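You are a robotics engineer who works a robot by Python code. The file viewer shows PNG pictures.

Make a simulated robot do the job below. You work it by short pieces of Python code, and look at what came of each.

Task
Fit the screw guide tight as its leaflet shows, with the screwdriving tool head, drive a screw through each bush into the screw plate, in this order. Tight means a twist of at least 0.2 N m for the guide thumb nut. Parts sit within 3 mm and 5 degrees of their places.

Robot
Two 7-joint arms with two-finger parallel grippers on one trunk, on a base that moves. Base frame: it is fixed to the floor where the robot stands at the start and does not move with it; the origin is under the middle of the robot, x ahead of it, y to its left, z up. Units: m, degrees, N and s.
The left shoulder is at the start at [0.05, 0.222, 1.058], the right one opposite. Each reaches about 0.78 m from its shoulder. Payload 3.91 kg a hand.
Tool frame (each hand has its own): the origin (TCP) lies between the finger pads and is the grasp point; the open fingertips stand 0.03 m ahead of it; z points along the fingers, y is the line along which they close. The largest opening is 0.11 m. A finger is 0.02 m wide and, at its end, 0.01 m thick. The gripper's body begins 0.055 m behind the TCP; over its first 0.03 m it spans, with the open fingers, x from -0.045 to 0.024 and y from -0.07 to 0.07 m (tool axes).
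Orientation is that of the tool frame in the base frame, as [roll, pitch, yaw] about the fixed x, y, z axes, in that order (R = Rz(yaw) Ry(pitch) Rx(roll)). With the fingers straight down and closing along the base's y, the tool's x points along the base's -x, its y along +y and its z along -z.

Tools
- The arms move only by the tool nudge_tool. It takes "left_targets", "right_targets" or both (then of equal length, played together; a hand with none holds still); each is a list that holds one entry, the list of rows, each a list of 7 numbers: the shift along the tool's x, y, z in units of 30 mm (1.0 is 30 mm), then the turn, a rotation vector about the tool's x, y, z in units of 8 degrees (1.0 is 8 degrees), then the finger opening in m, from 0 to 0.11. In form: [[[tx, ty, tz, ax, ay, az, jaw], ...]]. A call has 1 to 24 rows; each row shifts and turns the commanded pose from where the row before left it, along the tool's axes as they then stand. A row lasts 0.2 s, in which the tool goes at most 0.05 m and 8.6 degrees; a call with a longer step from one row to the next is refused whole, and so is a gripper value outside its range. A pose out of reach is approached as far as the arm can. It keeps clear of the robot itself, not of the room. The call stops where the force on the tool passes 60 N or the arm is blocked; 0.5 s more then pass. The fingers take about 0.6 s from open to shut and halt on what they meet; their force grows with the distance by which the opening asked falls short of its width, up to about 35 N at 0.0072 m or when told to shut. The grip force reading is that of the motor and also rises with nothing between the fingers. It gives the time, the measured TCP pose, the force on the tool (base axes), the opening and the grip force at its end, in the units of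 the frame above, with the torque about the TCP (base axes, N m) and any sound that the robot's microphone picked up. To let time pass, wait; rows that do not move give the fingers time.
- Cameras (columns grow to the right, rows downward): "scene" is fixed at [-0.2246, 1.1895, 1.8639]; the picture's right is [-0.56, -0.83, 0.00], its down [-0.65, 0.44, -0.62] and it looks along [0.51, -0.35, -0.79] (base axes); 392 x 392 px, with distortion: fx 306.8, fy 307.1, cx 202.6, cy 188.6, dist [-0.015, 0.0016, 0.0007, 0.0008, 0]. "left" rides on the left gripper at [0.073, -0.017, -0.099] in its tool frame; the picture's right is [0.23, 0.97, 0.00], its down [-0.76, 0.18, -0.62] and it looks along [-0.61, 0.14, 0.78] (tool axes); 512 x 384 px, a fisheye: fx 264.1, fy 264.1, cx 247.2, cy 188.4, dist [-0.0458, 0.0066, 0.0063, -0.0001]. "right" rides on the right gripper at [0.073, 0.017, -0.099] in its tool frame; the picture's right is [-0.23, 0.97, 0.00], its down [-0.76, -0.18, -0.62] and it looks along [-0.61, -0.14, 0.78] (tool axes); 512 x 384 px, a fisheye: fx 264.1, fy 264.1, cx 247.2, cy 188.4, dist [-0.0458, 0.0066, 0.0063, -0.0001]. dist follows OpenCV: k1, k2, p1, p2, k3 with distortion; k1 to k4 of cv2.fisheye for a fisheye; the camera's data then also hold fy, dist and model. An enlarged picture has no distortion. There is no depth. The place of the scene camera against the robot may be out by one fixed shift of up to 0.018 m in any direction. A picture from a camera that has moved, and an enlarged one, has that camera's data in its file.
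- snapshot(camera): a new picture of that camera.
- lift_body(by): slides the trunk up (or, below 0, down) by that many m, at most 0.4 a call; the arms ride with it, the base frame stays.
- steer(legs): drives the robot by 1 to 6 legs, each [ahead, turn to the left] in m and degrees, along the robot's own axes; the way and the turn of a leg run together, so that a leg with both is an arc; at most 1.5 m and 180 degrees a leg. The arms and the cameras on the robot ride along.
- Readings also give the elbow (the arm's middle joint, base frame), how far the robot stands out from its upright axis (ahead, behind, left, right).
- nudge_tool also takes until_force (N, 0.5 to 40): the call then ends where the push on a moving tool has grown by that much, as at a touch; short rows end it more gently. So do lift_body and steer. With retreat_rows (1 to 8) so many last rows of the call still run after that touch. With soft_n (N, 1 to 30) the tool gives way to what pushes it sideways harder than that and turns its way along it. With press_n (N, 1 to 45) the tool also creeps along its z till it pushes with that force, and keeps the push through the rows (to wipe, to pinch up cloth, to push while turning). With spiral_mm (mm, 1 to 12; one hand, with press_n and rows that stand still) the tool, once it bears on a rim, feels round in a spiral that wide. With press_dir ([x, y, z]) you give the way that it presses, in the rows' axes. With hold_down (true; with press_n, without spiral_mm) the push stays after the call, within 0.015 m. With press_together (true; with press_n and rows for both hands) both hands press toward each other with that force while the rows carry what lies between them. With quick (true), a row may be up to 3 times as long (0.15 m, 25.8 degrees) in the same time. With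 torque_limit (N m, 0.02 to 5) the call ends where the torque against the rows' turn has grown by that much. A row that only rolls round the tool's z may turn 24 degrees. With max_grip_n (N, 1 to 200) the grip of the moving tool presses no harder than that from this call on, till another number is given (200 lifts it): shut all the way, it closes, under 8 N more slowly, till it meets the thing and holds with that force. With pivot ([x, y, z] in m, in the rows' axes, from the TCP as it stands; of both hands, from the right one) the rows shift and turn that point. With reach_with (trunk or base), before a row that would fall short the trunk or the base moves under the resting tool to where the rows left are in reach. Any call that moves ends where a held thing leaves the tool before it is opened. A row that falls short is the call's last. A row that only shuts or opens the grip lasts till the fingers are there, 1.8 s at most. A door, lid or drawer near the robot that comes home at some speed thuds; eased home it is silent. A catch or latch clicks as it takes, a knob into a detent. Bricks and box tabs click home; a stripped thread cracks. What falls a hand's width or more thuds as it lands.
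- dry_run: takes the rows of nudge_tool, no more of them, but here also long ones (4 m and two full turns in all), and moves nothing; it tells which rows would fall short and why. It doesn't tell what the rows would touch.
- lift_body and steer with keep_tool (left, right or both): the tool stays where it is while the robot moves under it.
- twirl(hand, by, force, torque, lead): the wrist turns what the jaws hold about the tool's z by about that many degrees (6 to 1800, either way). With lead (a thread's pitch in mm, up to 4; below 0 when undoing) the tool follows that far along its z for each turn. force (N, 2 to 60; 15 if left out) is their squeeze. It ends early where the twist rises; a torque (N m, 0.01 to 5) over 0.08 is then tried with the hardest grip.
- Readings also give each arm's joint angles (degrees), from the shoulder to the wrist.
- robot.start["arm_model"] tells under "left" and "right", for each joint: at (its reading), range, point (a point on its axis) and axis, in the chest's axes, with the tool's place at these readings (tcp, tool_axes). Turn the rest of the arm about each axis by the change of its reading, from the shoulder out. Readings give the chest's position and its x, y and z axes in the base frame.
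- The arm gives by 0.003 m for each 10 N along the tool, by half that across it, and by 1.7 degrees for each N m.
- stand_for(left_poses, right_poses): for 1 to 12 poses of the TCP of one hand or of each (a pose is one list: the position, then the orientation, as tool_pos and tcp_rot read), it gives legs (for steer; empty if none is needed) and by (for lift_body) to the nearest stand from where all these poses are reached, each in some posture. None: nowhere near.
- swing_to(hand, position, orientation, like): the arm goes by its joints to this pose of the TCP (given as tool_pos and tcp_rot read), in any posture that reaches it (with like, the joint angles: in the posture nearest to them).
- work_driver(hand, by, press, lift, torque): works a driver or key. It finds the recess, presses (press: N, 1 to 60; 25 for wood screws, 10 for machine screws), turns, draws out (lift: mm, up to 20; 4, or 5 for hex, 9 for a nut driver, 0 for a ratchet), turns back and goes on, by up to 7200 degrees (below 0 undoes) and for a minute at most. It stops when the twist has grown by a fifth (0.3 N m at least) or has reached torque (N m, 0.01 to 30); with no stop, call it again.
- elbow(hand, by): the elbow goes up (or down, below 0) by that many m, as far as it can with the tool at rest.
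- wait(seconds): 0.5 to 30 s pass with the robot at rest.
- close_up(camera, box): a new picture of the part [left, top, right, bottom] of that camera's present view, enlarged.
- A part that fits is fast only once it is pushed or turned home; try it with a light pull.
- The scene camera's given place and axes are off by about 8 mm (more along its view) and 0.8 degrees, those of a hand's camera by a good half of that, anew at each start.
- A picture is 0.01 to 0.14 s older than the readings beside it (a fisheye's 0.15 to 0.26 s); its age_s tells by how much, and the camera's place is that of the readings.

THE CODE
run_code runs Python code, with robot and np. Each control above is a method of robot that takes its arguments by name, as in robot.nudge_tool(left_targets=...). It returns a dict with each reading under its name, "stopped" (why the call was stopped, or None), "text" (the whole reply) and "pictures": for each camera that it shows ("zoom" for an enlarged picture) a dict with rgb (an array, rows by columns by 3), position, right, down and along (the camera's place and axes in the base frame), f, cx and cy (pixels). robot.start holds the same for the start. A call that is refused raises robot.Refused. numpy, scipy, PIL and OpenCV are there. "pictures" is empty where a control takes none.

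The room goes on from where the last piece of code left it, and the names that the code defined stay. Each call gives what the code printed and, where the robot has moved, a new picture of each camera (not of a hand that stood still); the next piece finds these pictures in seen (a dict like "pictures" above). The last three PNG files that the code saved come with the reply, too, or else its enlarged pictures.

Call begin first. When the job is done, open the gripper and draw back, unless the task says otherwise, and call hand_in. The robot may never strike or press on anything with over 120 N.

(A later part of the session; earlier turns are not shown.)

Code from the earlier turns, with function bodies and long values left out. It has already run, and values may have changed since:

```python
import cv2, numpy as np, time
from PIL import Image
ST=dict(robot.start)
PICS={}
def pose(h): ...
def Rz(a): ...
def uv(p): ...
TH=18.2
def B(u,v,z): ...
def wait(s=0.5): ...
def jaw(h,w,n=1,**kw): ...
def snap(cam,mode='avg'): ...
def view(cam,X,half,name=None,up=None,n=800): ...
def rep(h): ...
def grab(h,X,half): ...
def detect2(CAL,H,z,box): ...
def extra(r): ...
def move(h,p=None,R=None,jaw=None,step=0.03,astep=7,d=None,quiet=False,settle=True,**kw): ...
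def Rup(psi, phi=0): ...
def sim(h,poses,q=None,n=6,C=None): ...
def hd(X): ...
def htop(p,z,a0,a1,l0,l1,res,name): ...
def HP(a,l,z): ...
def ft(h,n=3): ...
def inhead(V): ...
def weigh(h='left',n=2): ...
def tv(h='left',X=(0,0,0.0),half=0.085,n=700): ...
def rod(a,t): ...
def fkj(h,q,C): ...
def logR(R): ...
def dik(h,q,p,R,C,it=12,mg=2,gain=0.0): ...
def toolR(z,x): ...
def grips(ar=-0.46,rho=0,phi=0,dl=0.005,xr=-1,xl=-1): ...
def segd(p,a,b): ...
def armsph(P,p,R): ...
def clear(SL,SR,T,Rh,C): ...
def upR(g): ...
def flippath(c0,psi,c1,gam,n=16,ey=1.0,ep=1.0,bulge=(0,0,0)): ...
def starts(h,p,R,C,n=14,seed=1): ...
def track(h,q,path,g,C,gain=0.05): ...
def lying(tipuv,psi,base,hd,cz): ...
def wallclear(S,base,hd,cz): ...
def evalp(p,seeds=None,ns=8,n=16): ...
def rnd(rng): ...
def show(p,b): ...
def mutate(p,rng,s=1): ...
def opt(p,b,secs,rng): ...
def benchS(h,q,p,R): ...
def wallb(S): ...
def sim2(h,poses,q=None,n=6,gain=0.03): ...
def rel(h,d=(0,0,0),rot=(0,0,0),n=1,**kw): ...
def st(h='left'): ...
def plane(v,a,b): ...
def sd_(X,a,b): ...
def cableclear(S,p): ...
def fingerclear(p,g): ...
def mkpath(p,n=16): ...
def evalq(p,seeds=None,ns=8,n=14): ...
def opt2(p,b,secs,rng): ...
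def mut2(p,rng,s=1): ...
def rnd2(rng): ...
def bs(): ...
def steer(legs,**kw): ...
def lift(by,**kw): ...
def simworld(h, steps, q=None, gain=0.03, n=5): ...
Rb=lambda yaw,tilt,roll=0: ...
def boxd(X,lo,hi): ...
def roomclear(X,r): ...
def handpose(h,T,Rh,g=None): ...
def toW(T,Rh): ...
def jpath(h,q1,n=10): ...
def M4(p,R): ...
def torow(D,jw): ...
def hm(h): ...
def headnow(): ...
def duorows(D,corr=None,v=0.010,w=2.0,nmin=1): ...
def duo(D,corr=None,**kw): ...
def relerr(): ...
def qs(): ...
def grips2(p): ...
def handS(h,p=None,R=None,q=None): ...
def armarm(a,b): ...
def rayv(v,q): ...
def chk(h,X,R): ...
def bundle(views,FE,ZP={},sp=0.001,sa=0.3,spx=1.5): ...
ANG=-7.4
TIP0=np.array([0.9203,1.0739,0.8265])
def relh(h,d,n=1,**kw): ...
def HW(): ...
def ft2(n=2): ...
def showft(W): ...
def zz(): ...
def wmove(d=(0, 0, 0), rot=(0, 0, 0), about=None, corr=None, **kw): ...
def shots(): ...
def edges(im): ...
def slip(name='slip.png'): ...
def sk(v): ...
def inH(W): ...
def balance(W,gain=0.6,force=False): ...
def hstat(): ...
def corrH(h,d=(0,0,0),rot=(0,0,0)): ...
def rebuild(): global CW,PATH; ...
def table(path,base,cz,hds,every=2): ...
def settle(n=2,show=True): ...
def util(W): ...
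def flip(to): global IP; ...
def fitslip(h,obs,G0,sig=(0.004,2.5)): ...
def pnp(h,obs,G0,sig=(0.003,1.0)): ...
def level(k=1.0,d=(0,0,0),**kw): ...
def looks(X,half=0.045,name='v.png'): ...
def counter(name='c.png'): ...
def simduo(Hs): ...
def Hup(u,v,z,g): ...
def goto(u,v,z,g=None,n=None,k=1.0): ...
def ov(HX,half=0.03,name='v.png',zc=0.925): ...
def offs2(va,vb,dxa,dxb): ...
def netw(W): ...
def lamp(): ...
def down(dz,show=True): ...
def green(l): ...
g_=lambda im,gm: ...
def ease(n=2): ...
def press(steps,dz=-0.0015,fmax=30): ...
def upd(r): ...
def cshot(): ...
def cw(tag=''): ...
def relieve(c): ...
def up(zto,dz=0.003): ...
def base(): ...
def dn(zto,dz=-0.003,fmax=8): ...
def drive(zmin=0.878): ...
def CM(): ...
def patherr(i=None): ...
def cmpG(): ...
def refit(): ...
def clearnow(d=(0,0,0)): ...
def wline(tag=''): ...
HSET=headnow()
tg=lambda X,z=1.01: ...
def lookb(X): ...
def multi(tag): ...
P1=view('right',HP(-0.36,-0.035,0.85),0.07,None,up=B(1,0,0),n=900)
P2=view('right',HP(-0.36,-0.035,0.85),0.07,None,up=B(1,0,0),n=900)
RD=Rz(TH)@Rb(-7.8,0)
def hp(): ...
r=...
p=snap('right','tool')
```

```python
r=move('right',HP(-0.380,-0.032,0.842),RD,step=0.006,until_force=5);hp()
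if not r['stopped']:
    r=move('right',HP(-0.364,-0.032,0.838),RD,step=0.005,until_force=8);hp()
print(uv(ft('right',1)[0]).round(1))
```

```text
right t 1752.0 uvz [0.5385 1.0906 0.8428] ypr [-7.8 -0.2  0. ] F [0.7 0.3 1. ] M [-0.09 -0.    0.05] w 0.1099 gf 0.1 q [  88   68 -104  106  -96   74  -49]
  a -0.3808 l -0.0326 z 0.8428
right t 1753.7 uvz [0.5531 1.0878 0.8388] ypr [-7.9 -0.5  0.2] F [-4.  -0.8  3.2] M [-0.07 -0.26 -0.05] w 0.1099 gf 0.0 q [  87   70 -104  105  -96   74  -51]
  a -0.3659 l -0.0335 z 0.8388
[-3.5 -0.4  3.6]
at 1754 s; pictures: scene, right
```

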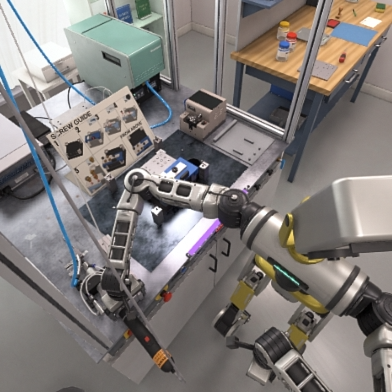

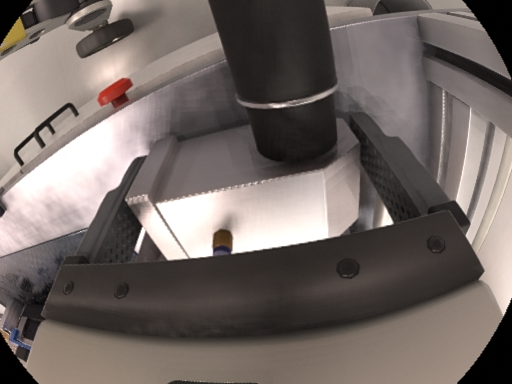

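```python
jaw('right',0.08,3,max_grip_n=200);rep('right');hp()
def fline(tag=''):
    F,M=ft('right',1);p,R=pose('right');Rr=Rz(-TH)@R
    print(tag,uv(p).round(4),'yaw %.1f'%np.degrees(np.arctan2(-Rr[0,1],Rr[1,1])),'F',uv(F).round(1),'M',uv(M).round(2),'w %.4f'%ST['right_grip_width']);return uv(F),uv(M)
for i in range(6):
    rel('right',(0,0,0.002));F,M=fline()
    if F[2]<-11: break
GRIP0=hm('right').copy()
```

```text
right t 1755.2 uvz [0.5532 1.0877 0.8387] ypr [-7.9 -0.5 -0. ] F [-3.6 -0.8  3.7] M [ 0.04 -0.23 -0.07] w 0.1022 gf 35.2 q [  87   70 -104  105  -96   74  -51]
  a -0.3658 l -0.0336 z 0.8387
 [0.5545 1.0895 0.8387] yaw -7.9 F [-3.3 -1.3 -0.7] M [ 0.03 -0.32 -0.09] w 0.1022
 [0.5548 1.0891 0.8387] yaw -7.8 F [-1.9  0.6 -4.8] M [-0.31 -0.17  0.14] w 0.1022
 [0.5565 1.0896 0.8398] yaw -8.0 F [ -1.   -1.3 -10.1] M [-0.09 -0.28  0.04] w 0.1022
 [0.5555 1.09   0.8402] yaw -8.0 F [  0.3  -0.8 -13.5] M [-0.12 -0.16 -0.02] w 0.1022
at 1759 s; pictures: scene, right
```

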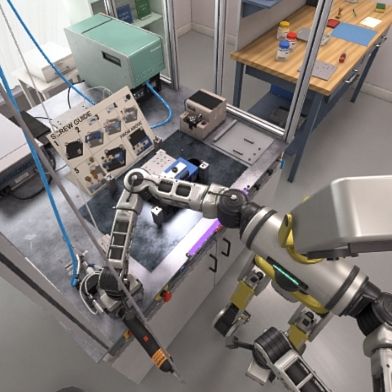

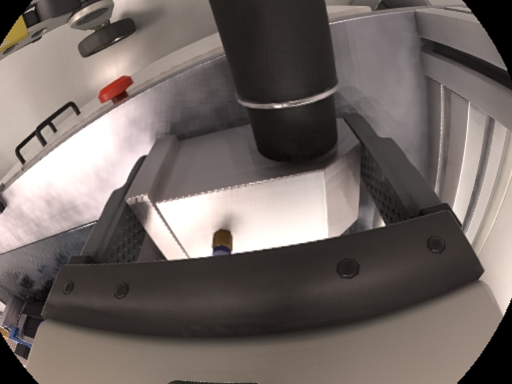

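```python
def slide(du,dv=0,dyaw=0,dz=0,n=None):
    n=n or max(2,int(np.ceil(abs(du)/0.005)))
    r=rel('right',(du,dv,dz),(0,0,dyaw),n=n);F,M=fline();return r,F,M
for i in range(5):
    r,F,M=slide(0.02)
    if r['stopped'] or abs(F[0])>18 or abs(M[2])>1.2: print('HALT');break
snap('scene')
s0=robot.start['pictures']['scene']['rgb'];s1=PICS['scene']['rgb']
Image.fromarray(np.hstack([cv2.resize(np.ascontiguousarray(s[110:390,0:220]),None,fx=4,fy=4,interpolation=cv2.INTER_CUBIC) for s in(s0,s1)])).save('v.png')
```

```text
[0.5761 1.0889 0.8422] yaw -8.0 F [ -1.3  -0.3 -20.1] M [-0.18 -0.04 -0.06] w 0.1019
 [0.5963 1.0884 0.842 ] yaw -8.0 F [ -2.9   0.7 -23.6] M [-0.2   0.13 -0.08] w 0.1020
 [0.6175 1.0901 0.8426] yaw -8.1 F [ -2.1   0.  -23.9] M [-0.17  0.12 -0.13] w 0.1020
 [0.635  1.0881 0.8428] yaw -8.1 F [ -3.2  -0.1 -23.3] M [-0.2   0.03 -0.15] w 0.1020
 [0.655  1.088  0.8437] yaw -8.0 F [ -3.2   0.5 -23.5] M [-0.13 -0.01 -0.09] w 0.1020
at 1769 s; pictures: scene, right, v.png
```

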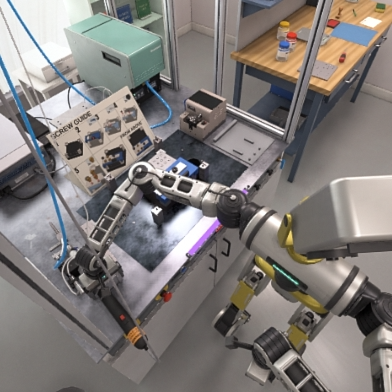

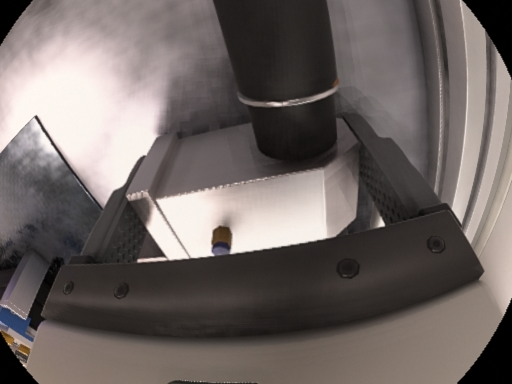

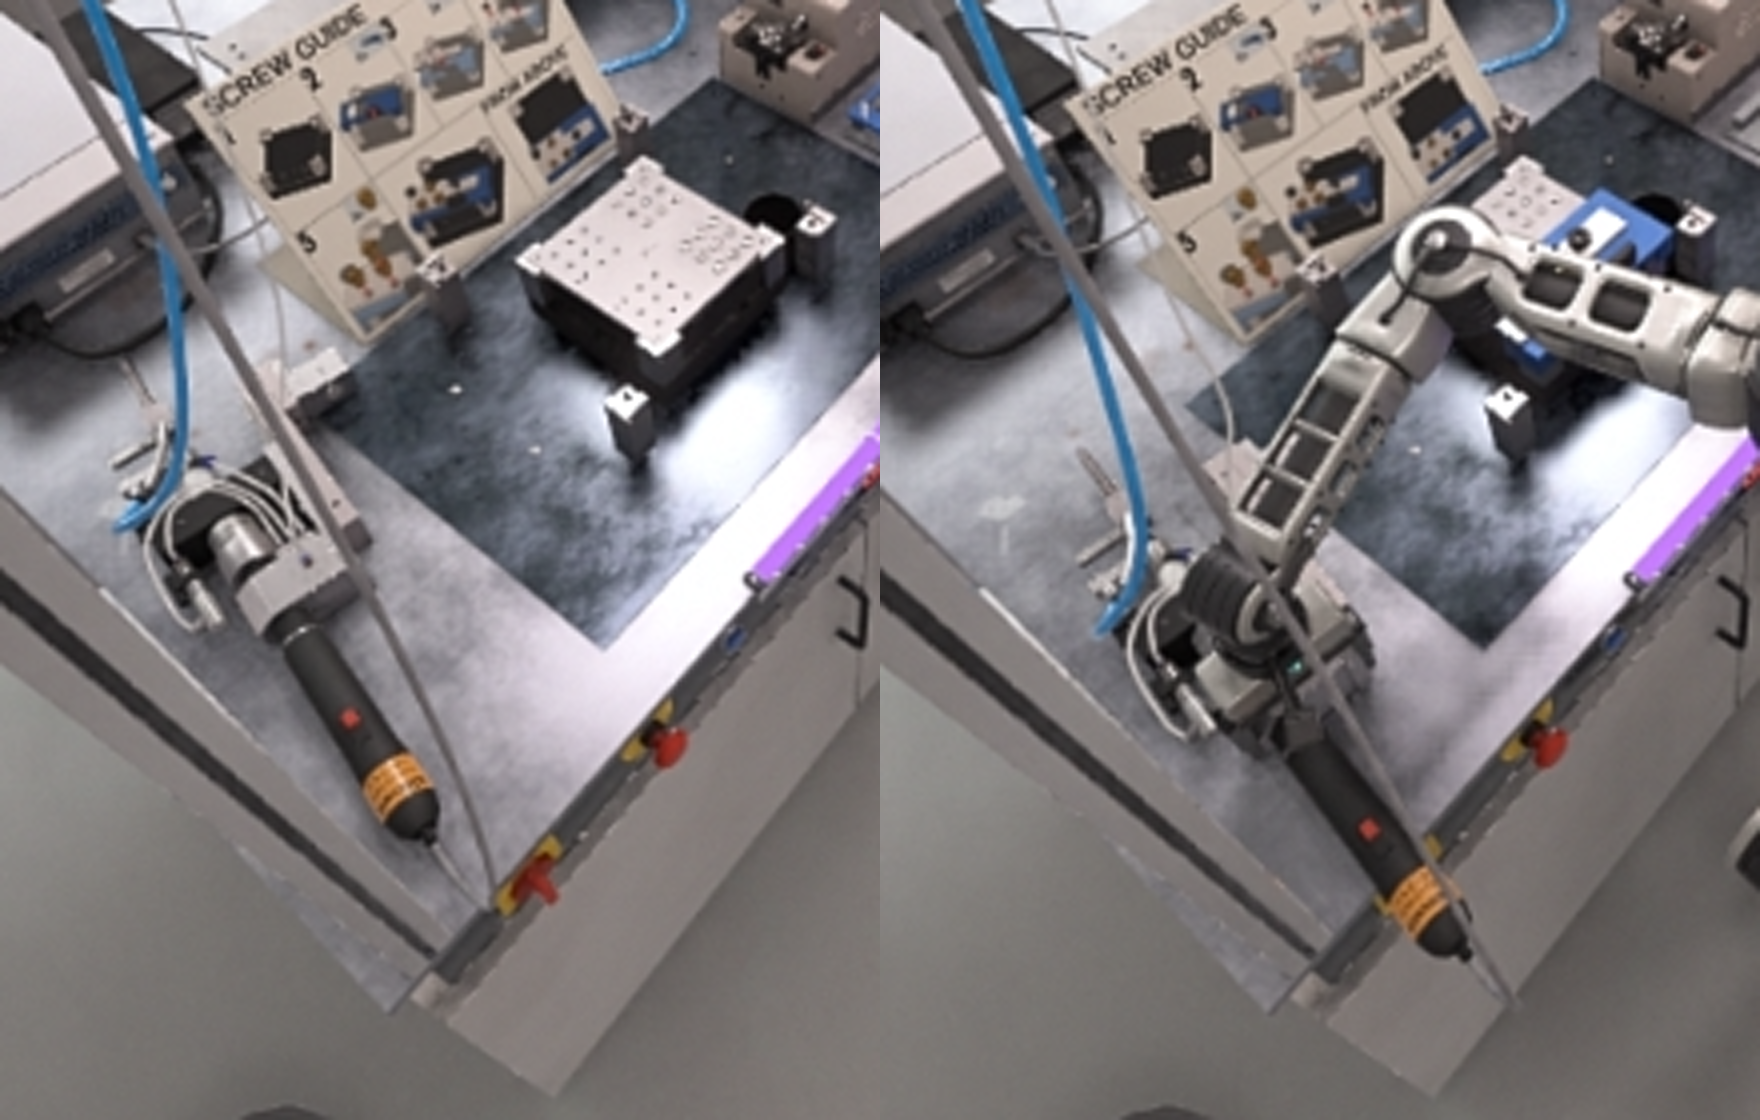

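```python
for i in range(9):
    p,R=pose('right');u,v,z=uv(p);Rr=Rz(-TH)@R;yw=np.degrees(np.arctan2(-Rr[0,1],Rr[1,1]))
    du=min(0.025,0.8235-u)
    if du<0.003: break
    r,F,M=slide(du,np.clip(1.0895-v,-0.001,0.001),np.clip(-10.6-yw,-0.45,0.45),-0.001 if z>0.8435 else 0)
    if r['stopped'] or abs(F[0])>12 or abs(M[2])>0.9 or F[2]<-27: print('HALT');break
snap('scene');s1=PICS['scene']['rgb'];bs()
Image.fromarray(np.hstack([cv2.resize(np.ascontiguousarray(s[110:390,0:220]),None,fx=4,fy=4,interpolation=cv2.INTER_CUBIC) for s in(s0,s1)])).save('v.png')
```

```text
[0.681  1.09   0.8421] yaw -8.1 F [ -3.    0.2 -22.7] M [-0.07 -0.1  -0.12] w 0.1020
 [0.7062 1.0901 0.8421] yaw -8.6 F [ -1.7   0.9 -24.2] M [-0.01  0.06 -0.08] w 0.1020
 [0.7309 1.0902 0.842 ] yaw -9.2 F [ -3.    0.1 -23.2] M [ 0.04 -0.1  -0.02] w 0.1020
 [0.7561 1.089  0.8402] yaw -9.2 F [ -2.4   1.2 -21. ] M [ 0.09  0.   -0.07] w 0.1020
 [0.7806 1.0893 0.8421] yaw -9.9 F [ -3.7   0.3 -21. ] M [-0.21  0.04 -0.06] w 0.1020
 [0.8061 1.0893 0.8421] yaw -10.6 F [ -3.2   0.6 -20.4] M [-0.19  0.28 -0.03] w 0.1021
 [0.8236 1.0896 0.8438] yaw -10.8 F [ -4.1   0.4 -18.4] M [ 0.07  0.06 -0.19] w 0.1021
base [0.1666 0.7183] hd 84.9 chest z 1.1208 elL [-0.157  1.059  1.168] elR [0.673 0.848 1.093] L [0.125 0.993 0.938] R [0.824 1.09  0.844]
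at 1783 s; pictures: scene, right, v.png
```

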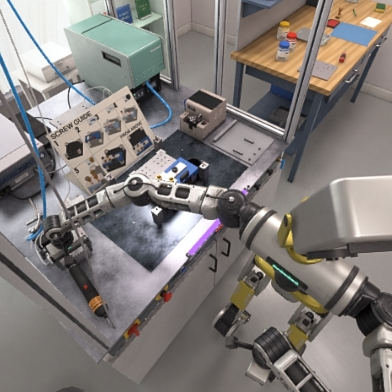

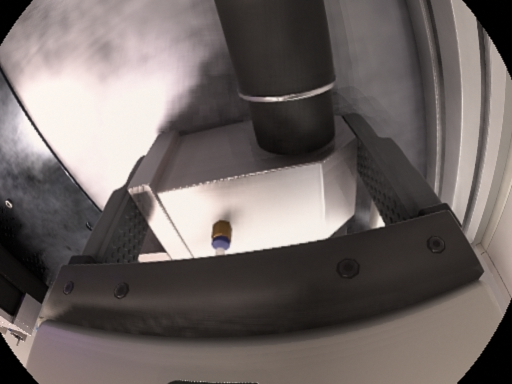

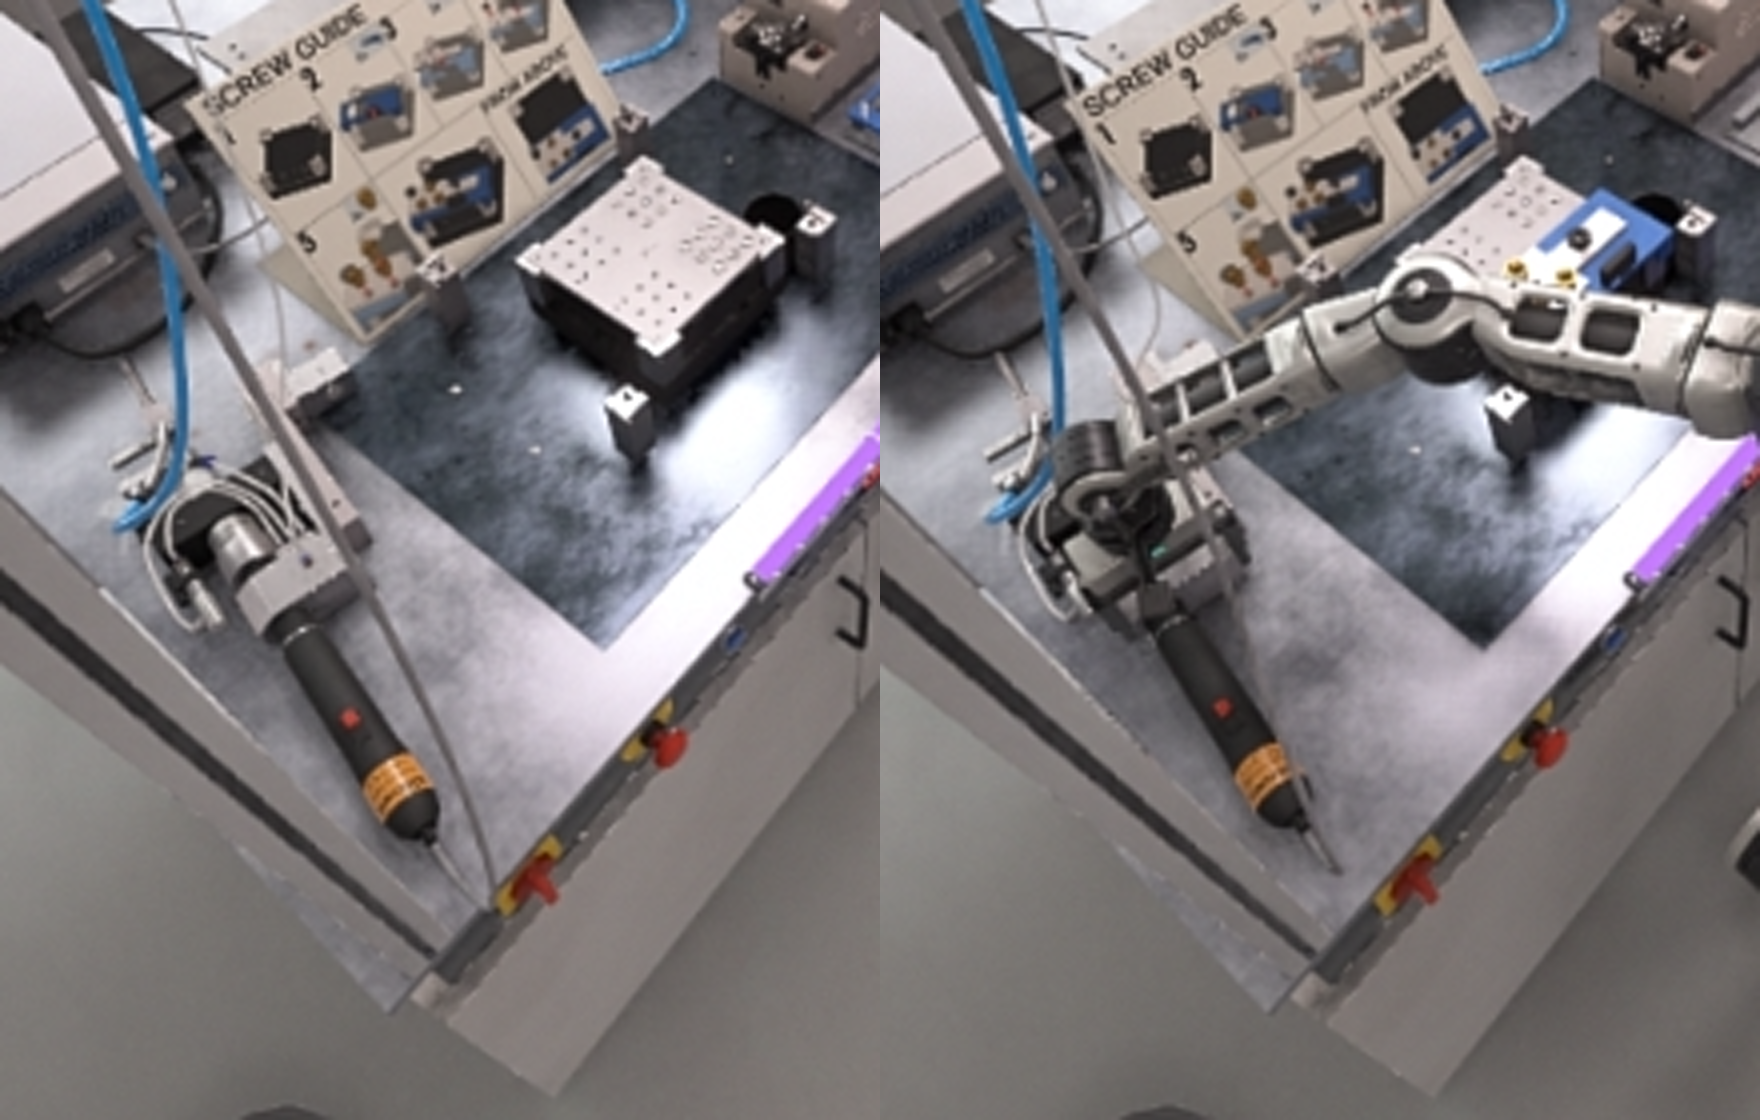

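```python
r,F,M=slide(-0.012,0,0,0)
for i in range(10):
    rel('right',(0,0,-0.002));F,M=fline()
    if F[2]>-2: break
snap('scene');s1=PICS['scene']['rgb']
Image.fromarray(np.hstack([cv2.resize(np.ascontiguousarray(s[110:390,0:220]),None,fx=4,fy=4,interpolation=cv2.INTER_CUBIC) for s in(s0,s1)])).save('v.png')
```

```text
[0.816  1.0887 0.8426] yaw -10.5 F [  4.8  -0.4 -18. ] M [ 0.02 -0.13  0.14] w 0.1021
 [0.8156 1.0874 0.8435] yaw -10.3 F [  5.8   0.  -14.9] M [-0.03 -0.01  0.2 ] w 0.1021
 [0.8156 1.0874 0.8435] yaw -10.3 F [  3.1  -3.3 -10.6] M [-0.03 -0.04  0.2 ] w 0.1021
 [0.8156 1.0874 0.8435] yaw -10.3 F [ 2.8 -3.8 -8.5] M [-0.07 -0.03  0.2 ] w 0.1021
 [0.8156 1.0874 0.8435] yaw -10.3 F [ 3.3 -3.8 -4.5] M [-0.14 -0.02  0.2 ] w 0.1021
 [0.8156 1.0874 0.8435] yaw -10.3 F [ 3.6 -3.8 -0.7] M [-0.12 -0.04  0.26] w 0.1021
at 1789 s; pictures: scene, right, v.png
```

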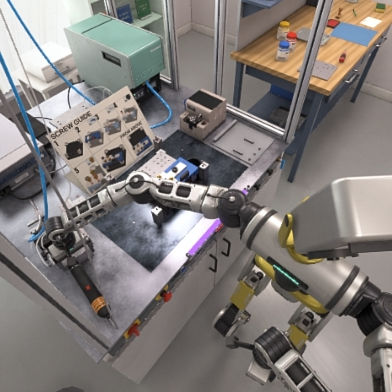

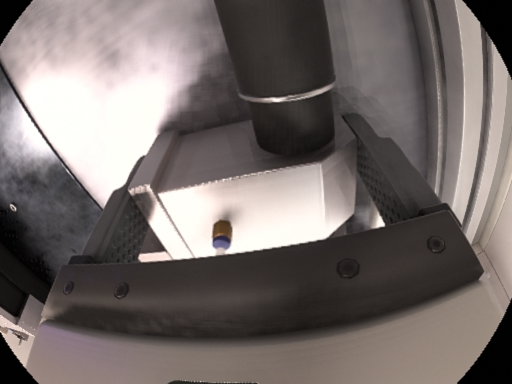

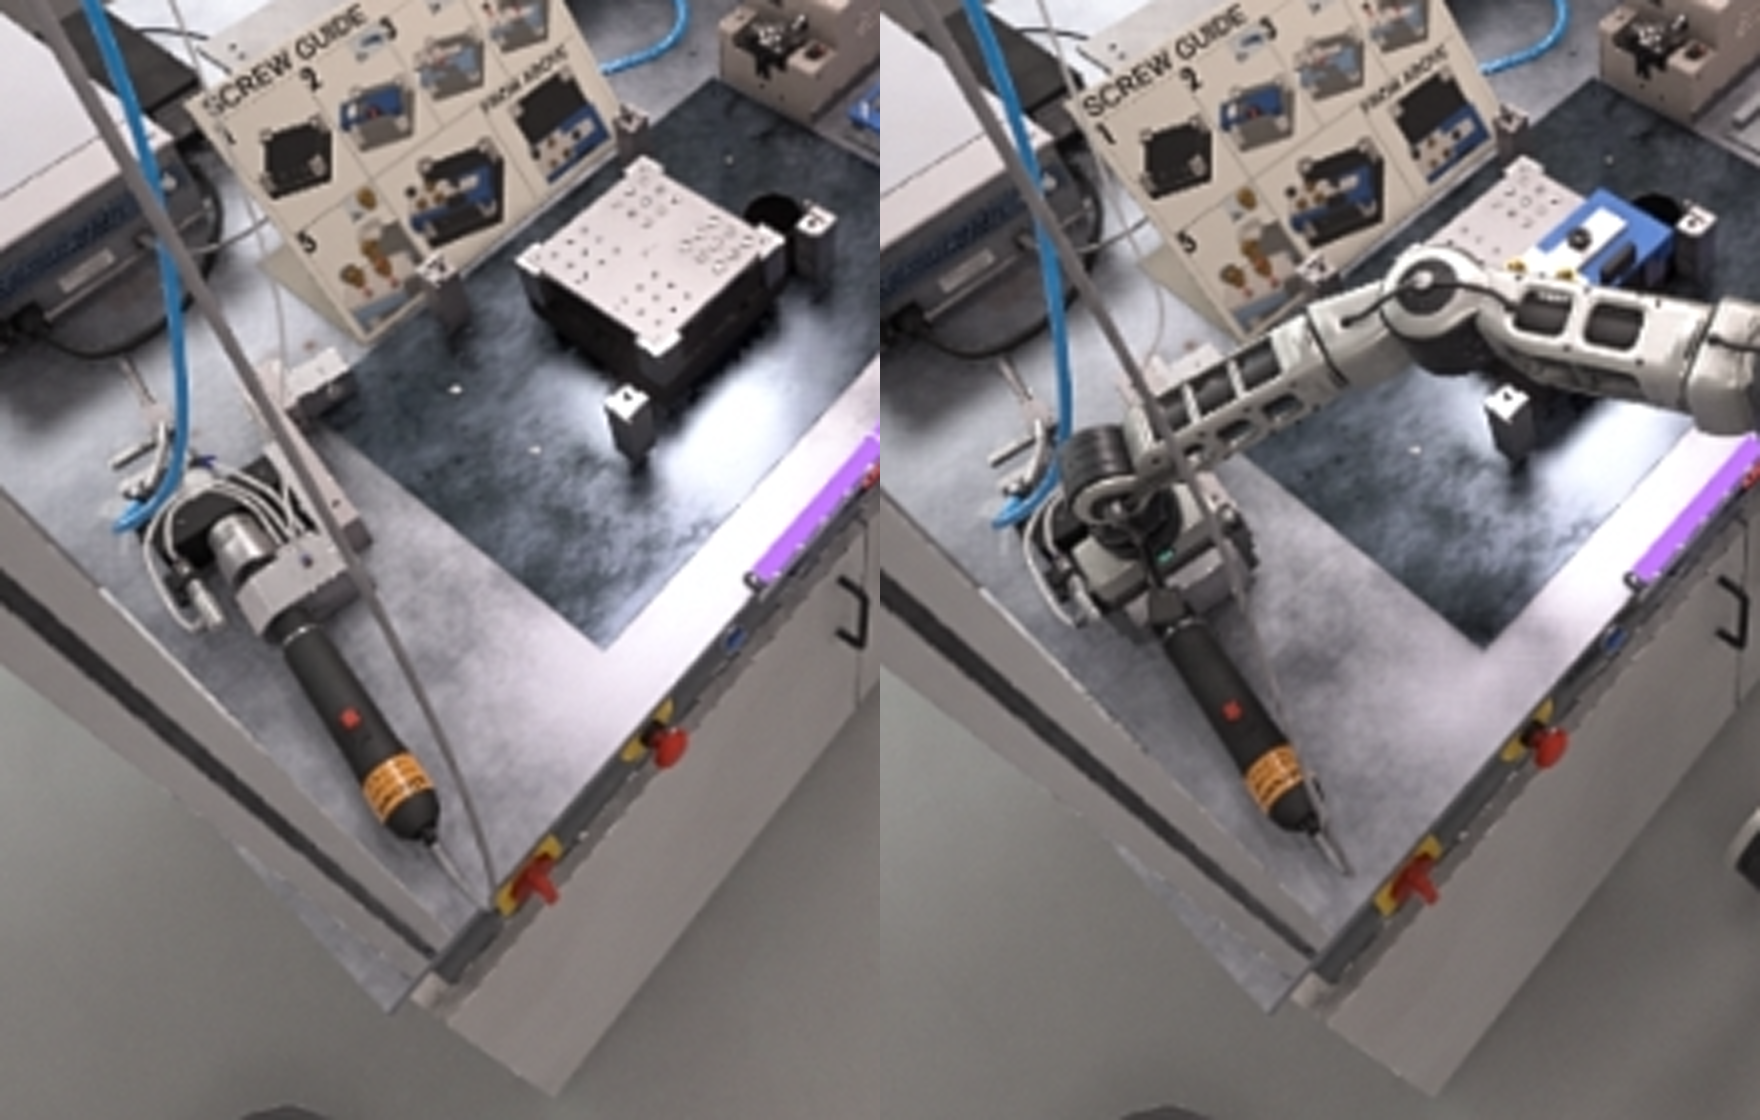

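```python
jaw('right',0.11,3);F,M=fline()
p,R=pose('right');a=B(np.cos(np.radians(-10.4)),np.sin(np.radians(-10.4)),0)
r=move('right',p-0.018*a+[0,0,0.012],step=0.005,until_force=5)
if not r['stopped']: r=move('right',p-0.032*a+[0,0,0.05],step=0.008,until_force=5)
if not r['stopped']: r=move('right',p-0.04*a+[0,0,0.085],step=0.01,until_force=4)
F,M=fline()
```

```text
[0.8149 1.0881 0.8459] yaw -10.6 F [ 0.1 -0.1  0.1] M [-0.01  0.01  0.01] w 0.1101
right t 1792.9 uvz [0.7947 1.0935 0.8449] ypr [-10.6   0.   -0.3] F [-0.4 -0.3  0. ] M [-0.02  0.03 -0.01] w 0.1101 gf 0.1 q [  79   70  -93   56  -86   78 -100]
  miss 0.0134
right t 1796.1 uvz [0.7839 1.0927 0.8951] ypr [-10.6   0.   -0.3] F [-0.1  0.2  0.2] M [ 0.01 -0.01  0.02] w 0.1101 gf 0.0 q [ 85  74 -91  62 -89  85 -96]
right t 1798.5 uvz [0.774  1.0952 0.933 ] ypr [-10.6   0.   -0.3] F [ 0.1 -0.1 -0. ] M [0.02 0.   0.  ] w 0.1101 gf 0.0 q [ 89  74 -89  64 -90  91 -94]
 [0.774  1.0952 0.9329] yaw -10.6 F [ 0.3 -0.4  0.1] M [-0.03 -0.02 -0.03] w 0.1101
at 1799 s; pictures: scene, right
```

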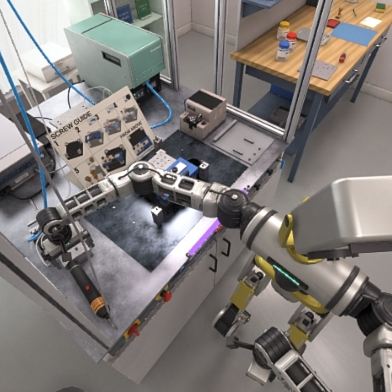

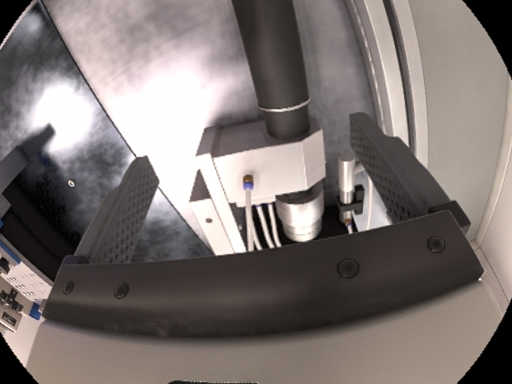

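```python
r=move('right',B(0.765,1.0,0.95),step=0.015,until_force=3)
if not r['stopped']: r=move('right',B(0.73,0.90,0.99),step=0.02,until_force=3)
bs()
snap('scene');s1=PICS['scene']['rgb']
Image.fromarray(np.hstack([cv2.resize(np.ascontiguousarray(s[110:390,0:220]),None,fx=4,fy=4,interpolation=cv2.INTER_CUBIC) for s in(s0,s1)])).save('v.png')
```

```text
right t 1803.9 uvz [0.7643 0.9989 0.9503] ypr [-10.6   0.   -0.3] F [-0.  -0.2 -0.5] M [0.02 0.07 0.  ] w 0.1101 gf 0.1 q [ 89  93 -86  88 -90  94 -90]
right t 1809.3 uvz [0.729  0.8978 0.9897] ypr [-10.6   0.   -0.3] F [-0.5 -0.1  0.3] M [-0.01 -0.03 -0.01] w 0.1101 gf 0.0 q [ 92 112 -78 109 -86 103 -88]
base [0.1666 0.7183] hd 84.9 chest z 1.1144 elL [-0.155  1.062  1.164] elR [0.667 0.627 1.116] L [0.124 0.991 0.939] R [0.729 0.898 0.99 ]
at 1809 s; pictures: scene, right, v.png
```

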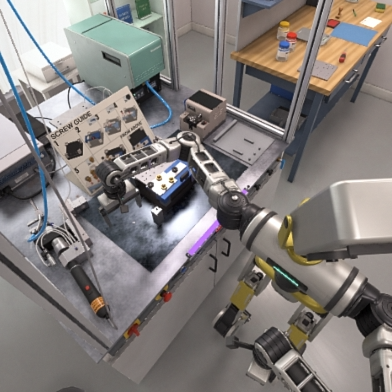

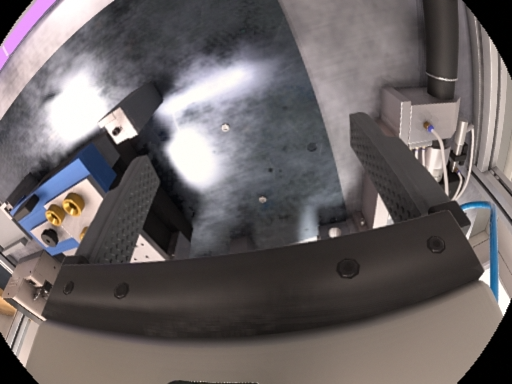

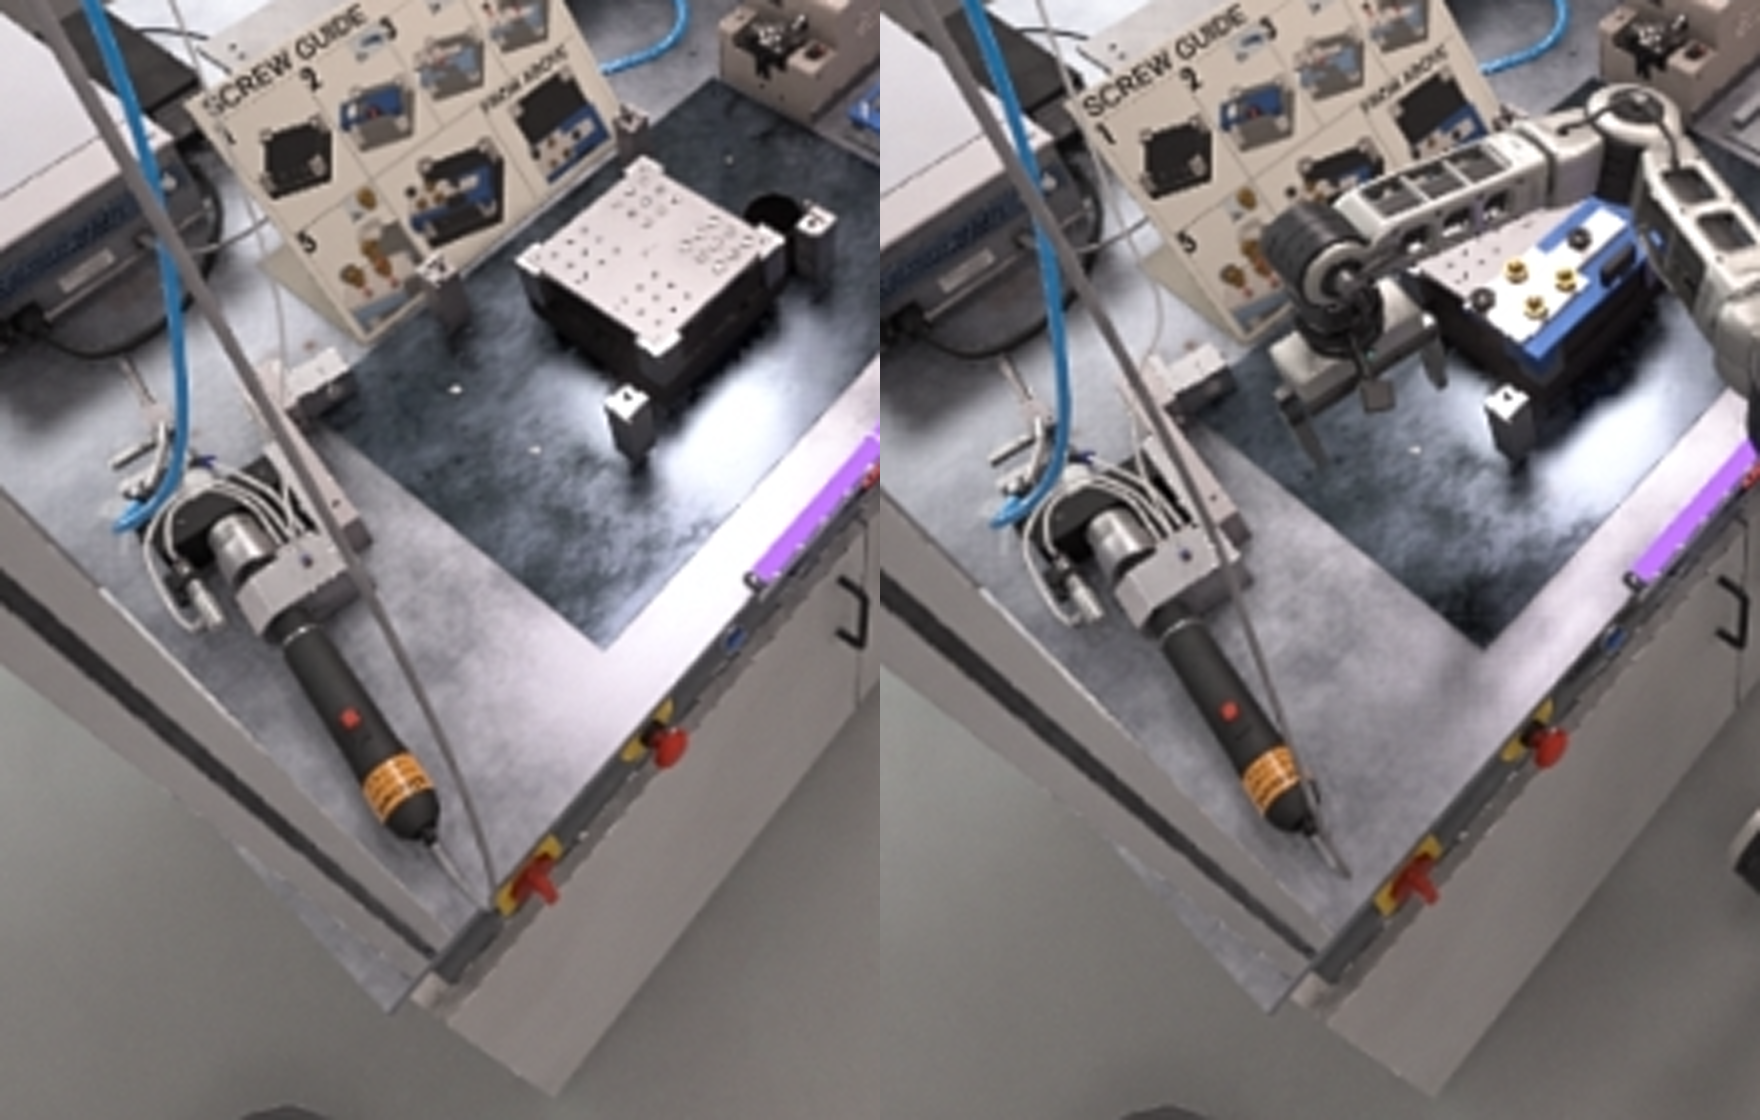

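```python
r=lift(0.08,until_force=5)
if not r['stopped']: r=steer([[0,-33]],keep_tool='right',until_force=6)
if not r['stopped']: r=steer([[-0.17,0]],until_force=6)
rep('right')
snap('right','tool');a=view('right',B(0.77,0.64,0.91),0.12,None,up=B(1,0,0),n=900)['rgb'] 
Image.fromarray(a).save('v.png')
```

```text
base [0.169  0.7155] hd 52.5 chest z 1.2049 elL [0.08  1.183 1.248] elR [0.675 0.63  1.199] L [0.277 0.974 1.019] R [0.727 0.907 1.071]
base [0.0681 0.5815] hd 53.1 chest z 1.2055 elL [-0.022  1.044  1.248] elR [0.572 0.495 1.204] L [0.175 0.839 1.018] R [0.623 0.774 1.07 ]
right t 1824.1 uvz [0.6228 0.7738 1.0698] ypr [-9.9 -0.1 -0.1] F [-0.5 -0.1  0.3] M [-0.03 -0.    0.02] w 0.1101 gf 0.0 q [ 87  55 -76  86 -93 102 -87]
at 1824 s; pictures: scene, right, left, v.png
```

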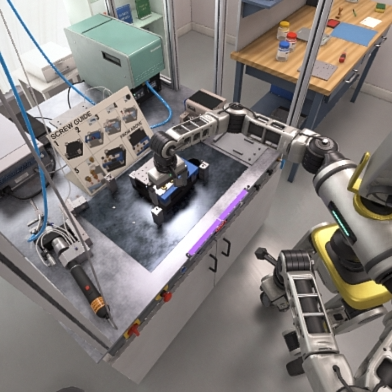

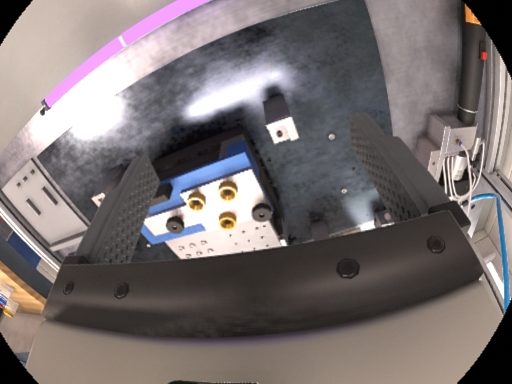

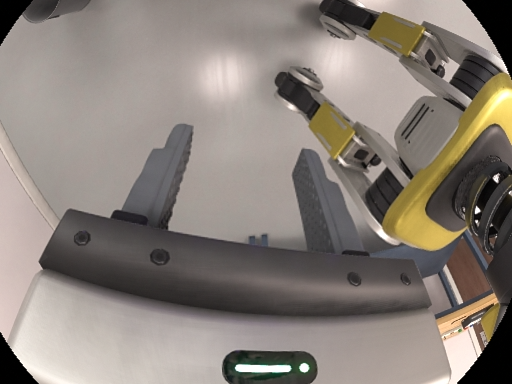

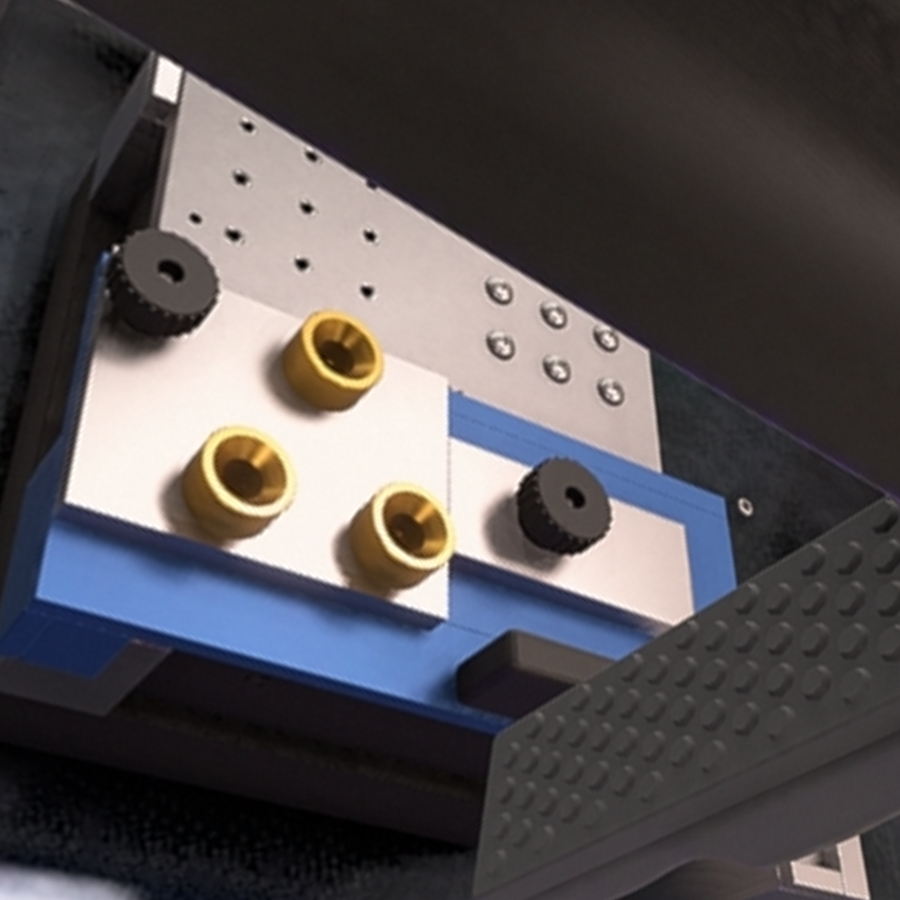

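```python
r=steer([[-0.30,0]],until_force=6);jaw('left',0.11,2);wait(2)
snap('scene');s1=PICS['scene']['rgb']
Image.fromarray(np.hstack([cv2.resize(np.ascontiguousarray(s),None,fx=2.3,fy=2.3,interpolation=cv2.INTER_CUBIC) for s in(s0,s1)])).save('w.png')
a=view('scene',B(0.77,0.64,0.90),0.13,None,n=800)['rgb'];b=view('scene',B(1.02,0.62,0.89),0.16,None,n=800)['rgb']
Image.fromarray(np.hstack([a,b])).save('v.png');counter()
```

```text
base [-0.1127  0.349 ] hd 53.0 chest z 1.2055 elL [-0.201  0.811  1.248] elR [0.397 0.265 1.201] L [-0.003  0.606  1.018] R [0.446 0.542 1.07 ]
at 1834 s; pictures: scene, right, left, w.png, v.png, c.png
```

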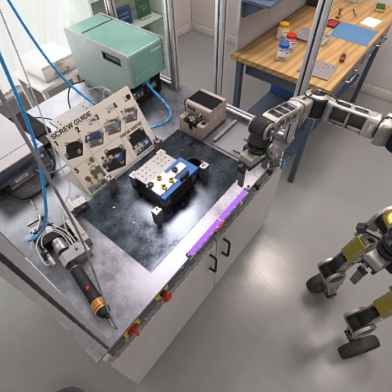

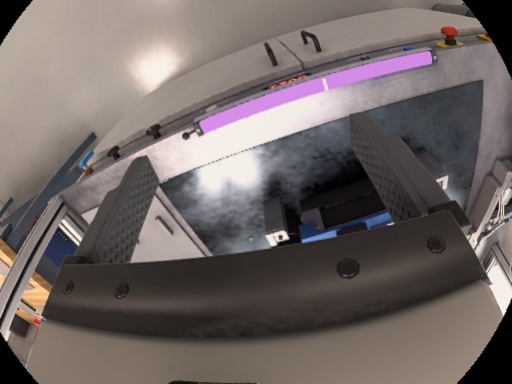

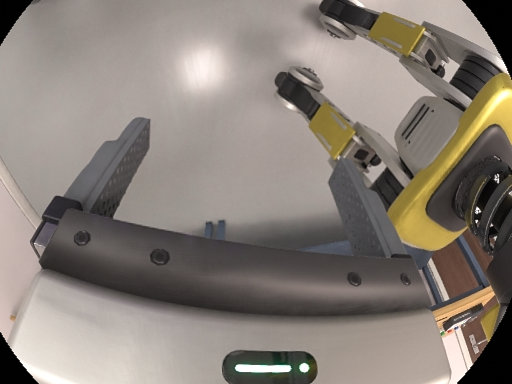

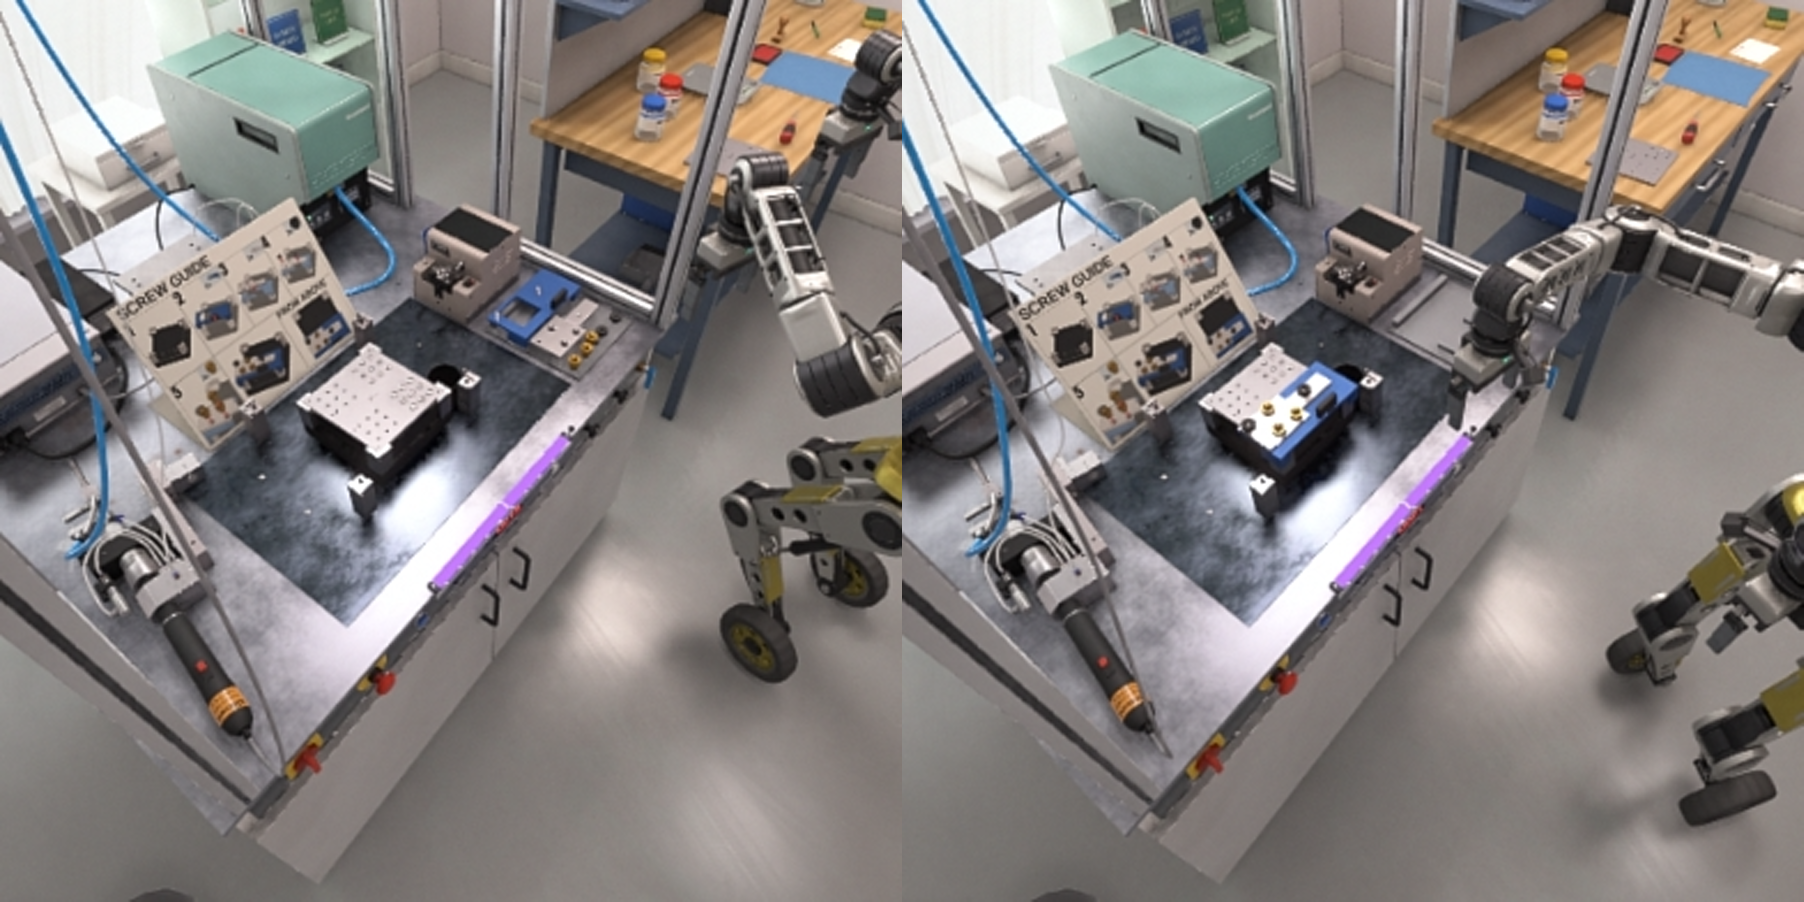

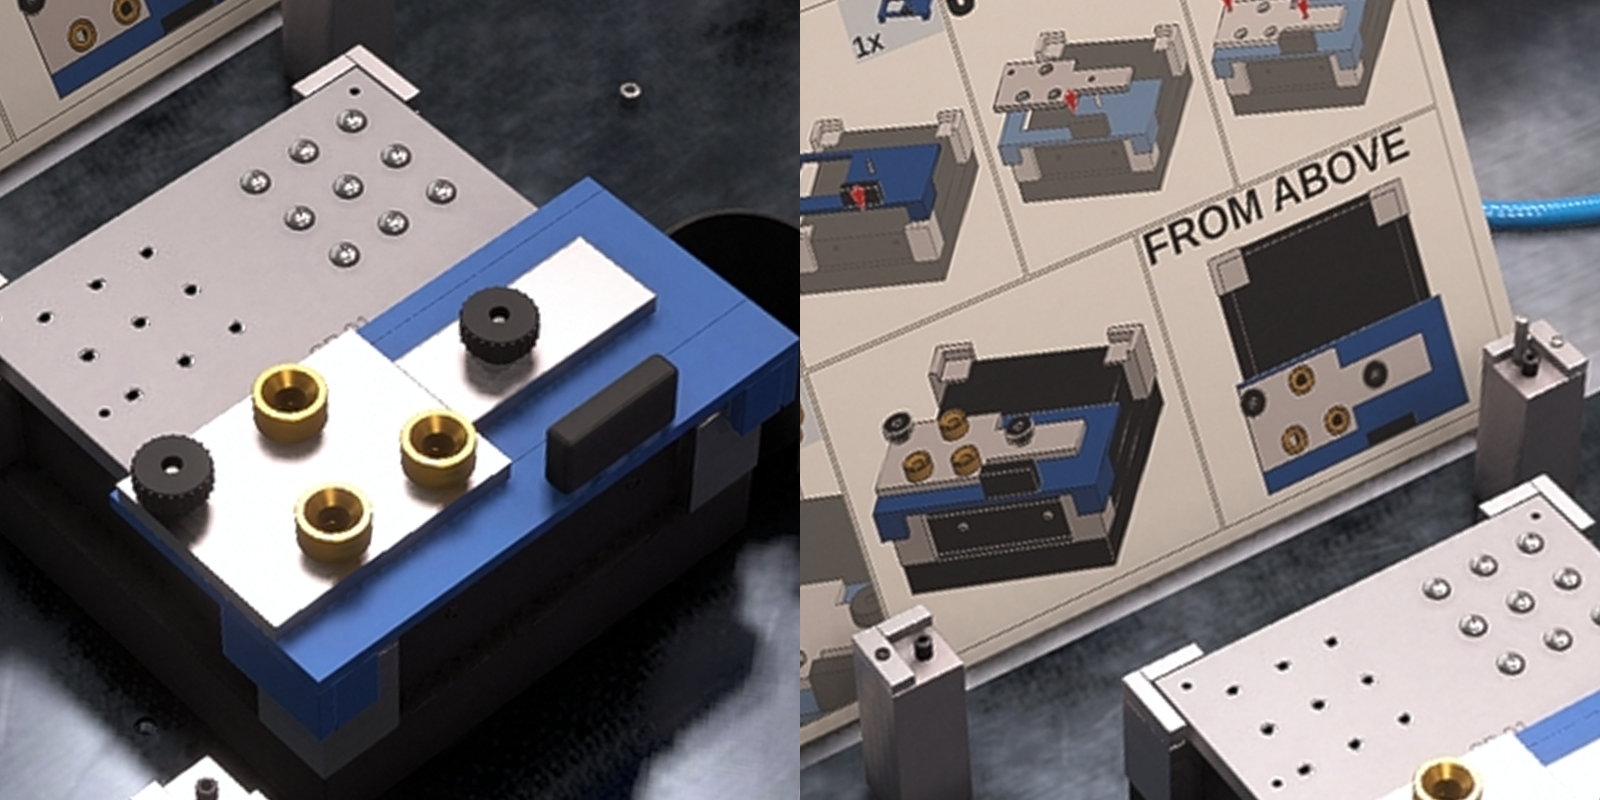

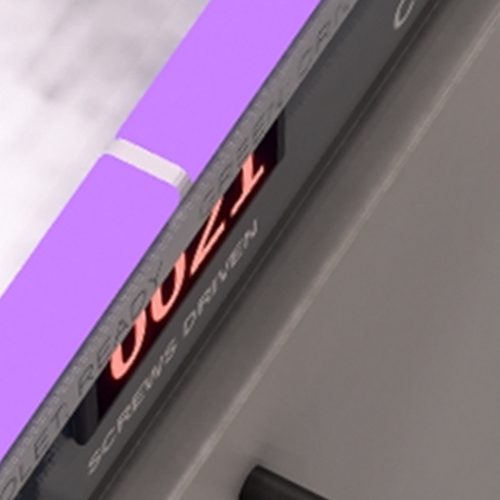

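Request:
hand_in()

```text
Handed in.
```

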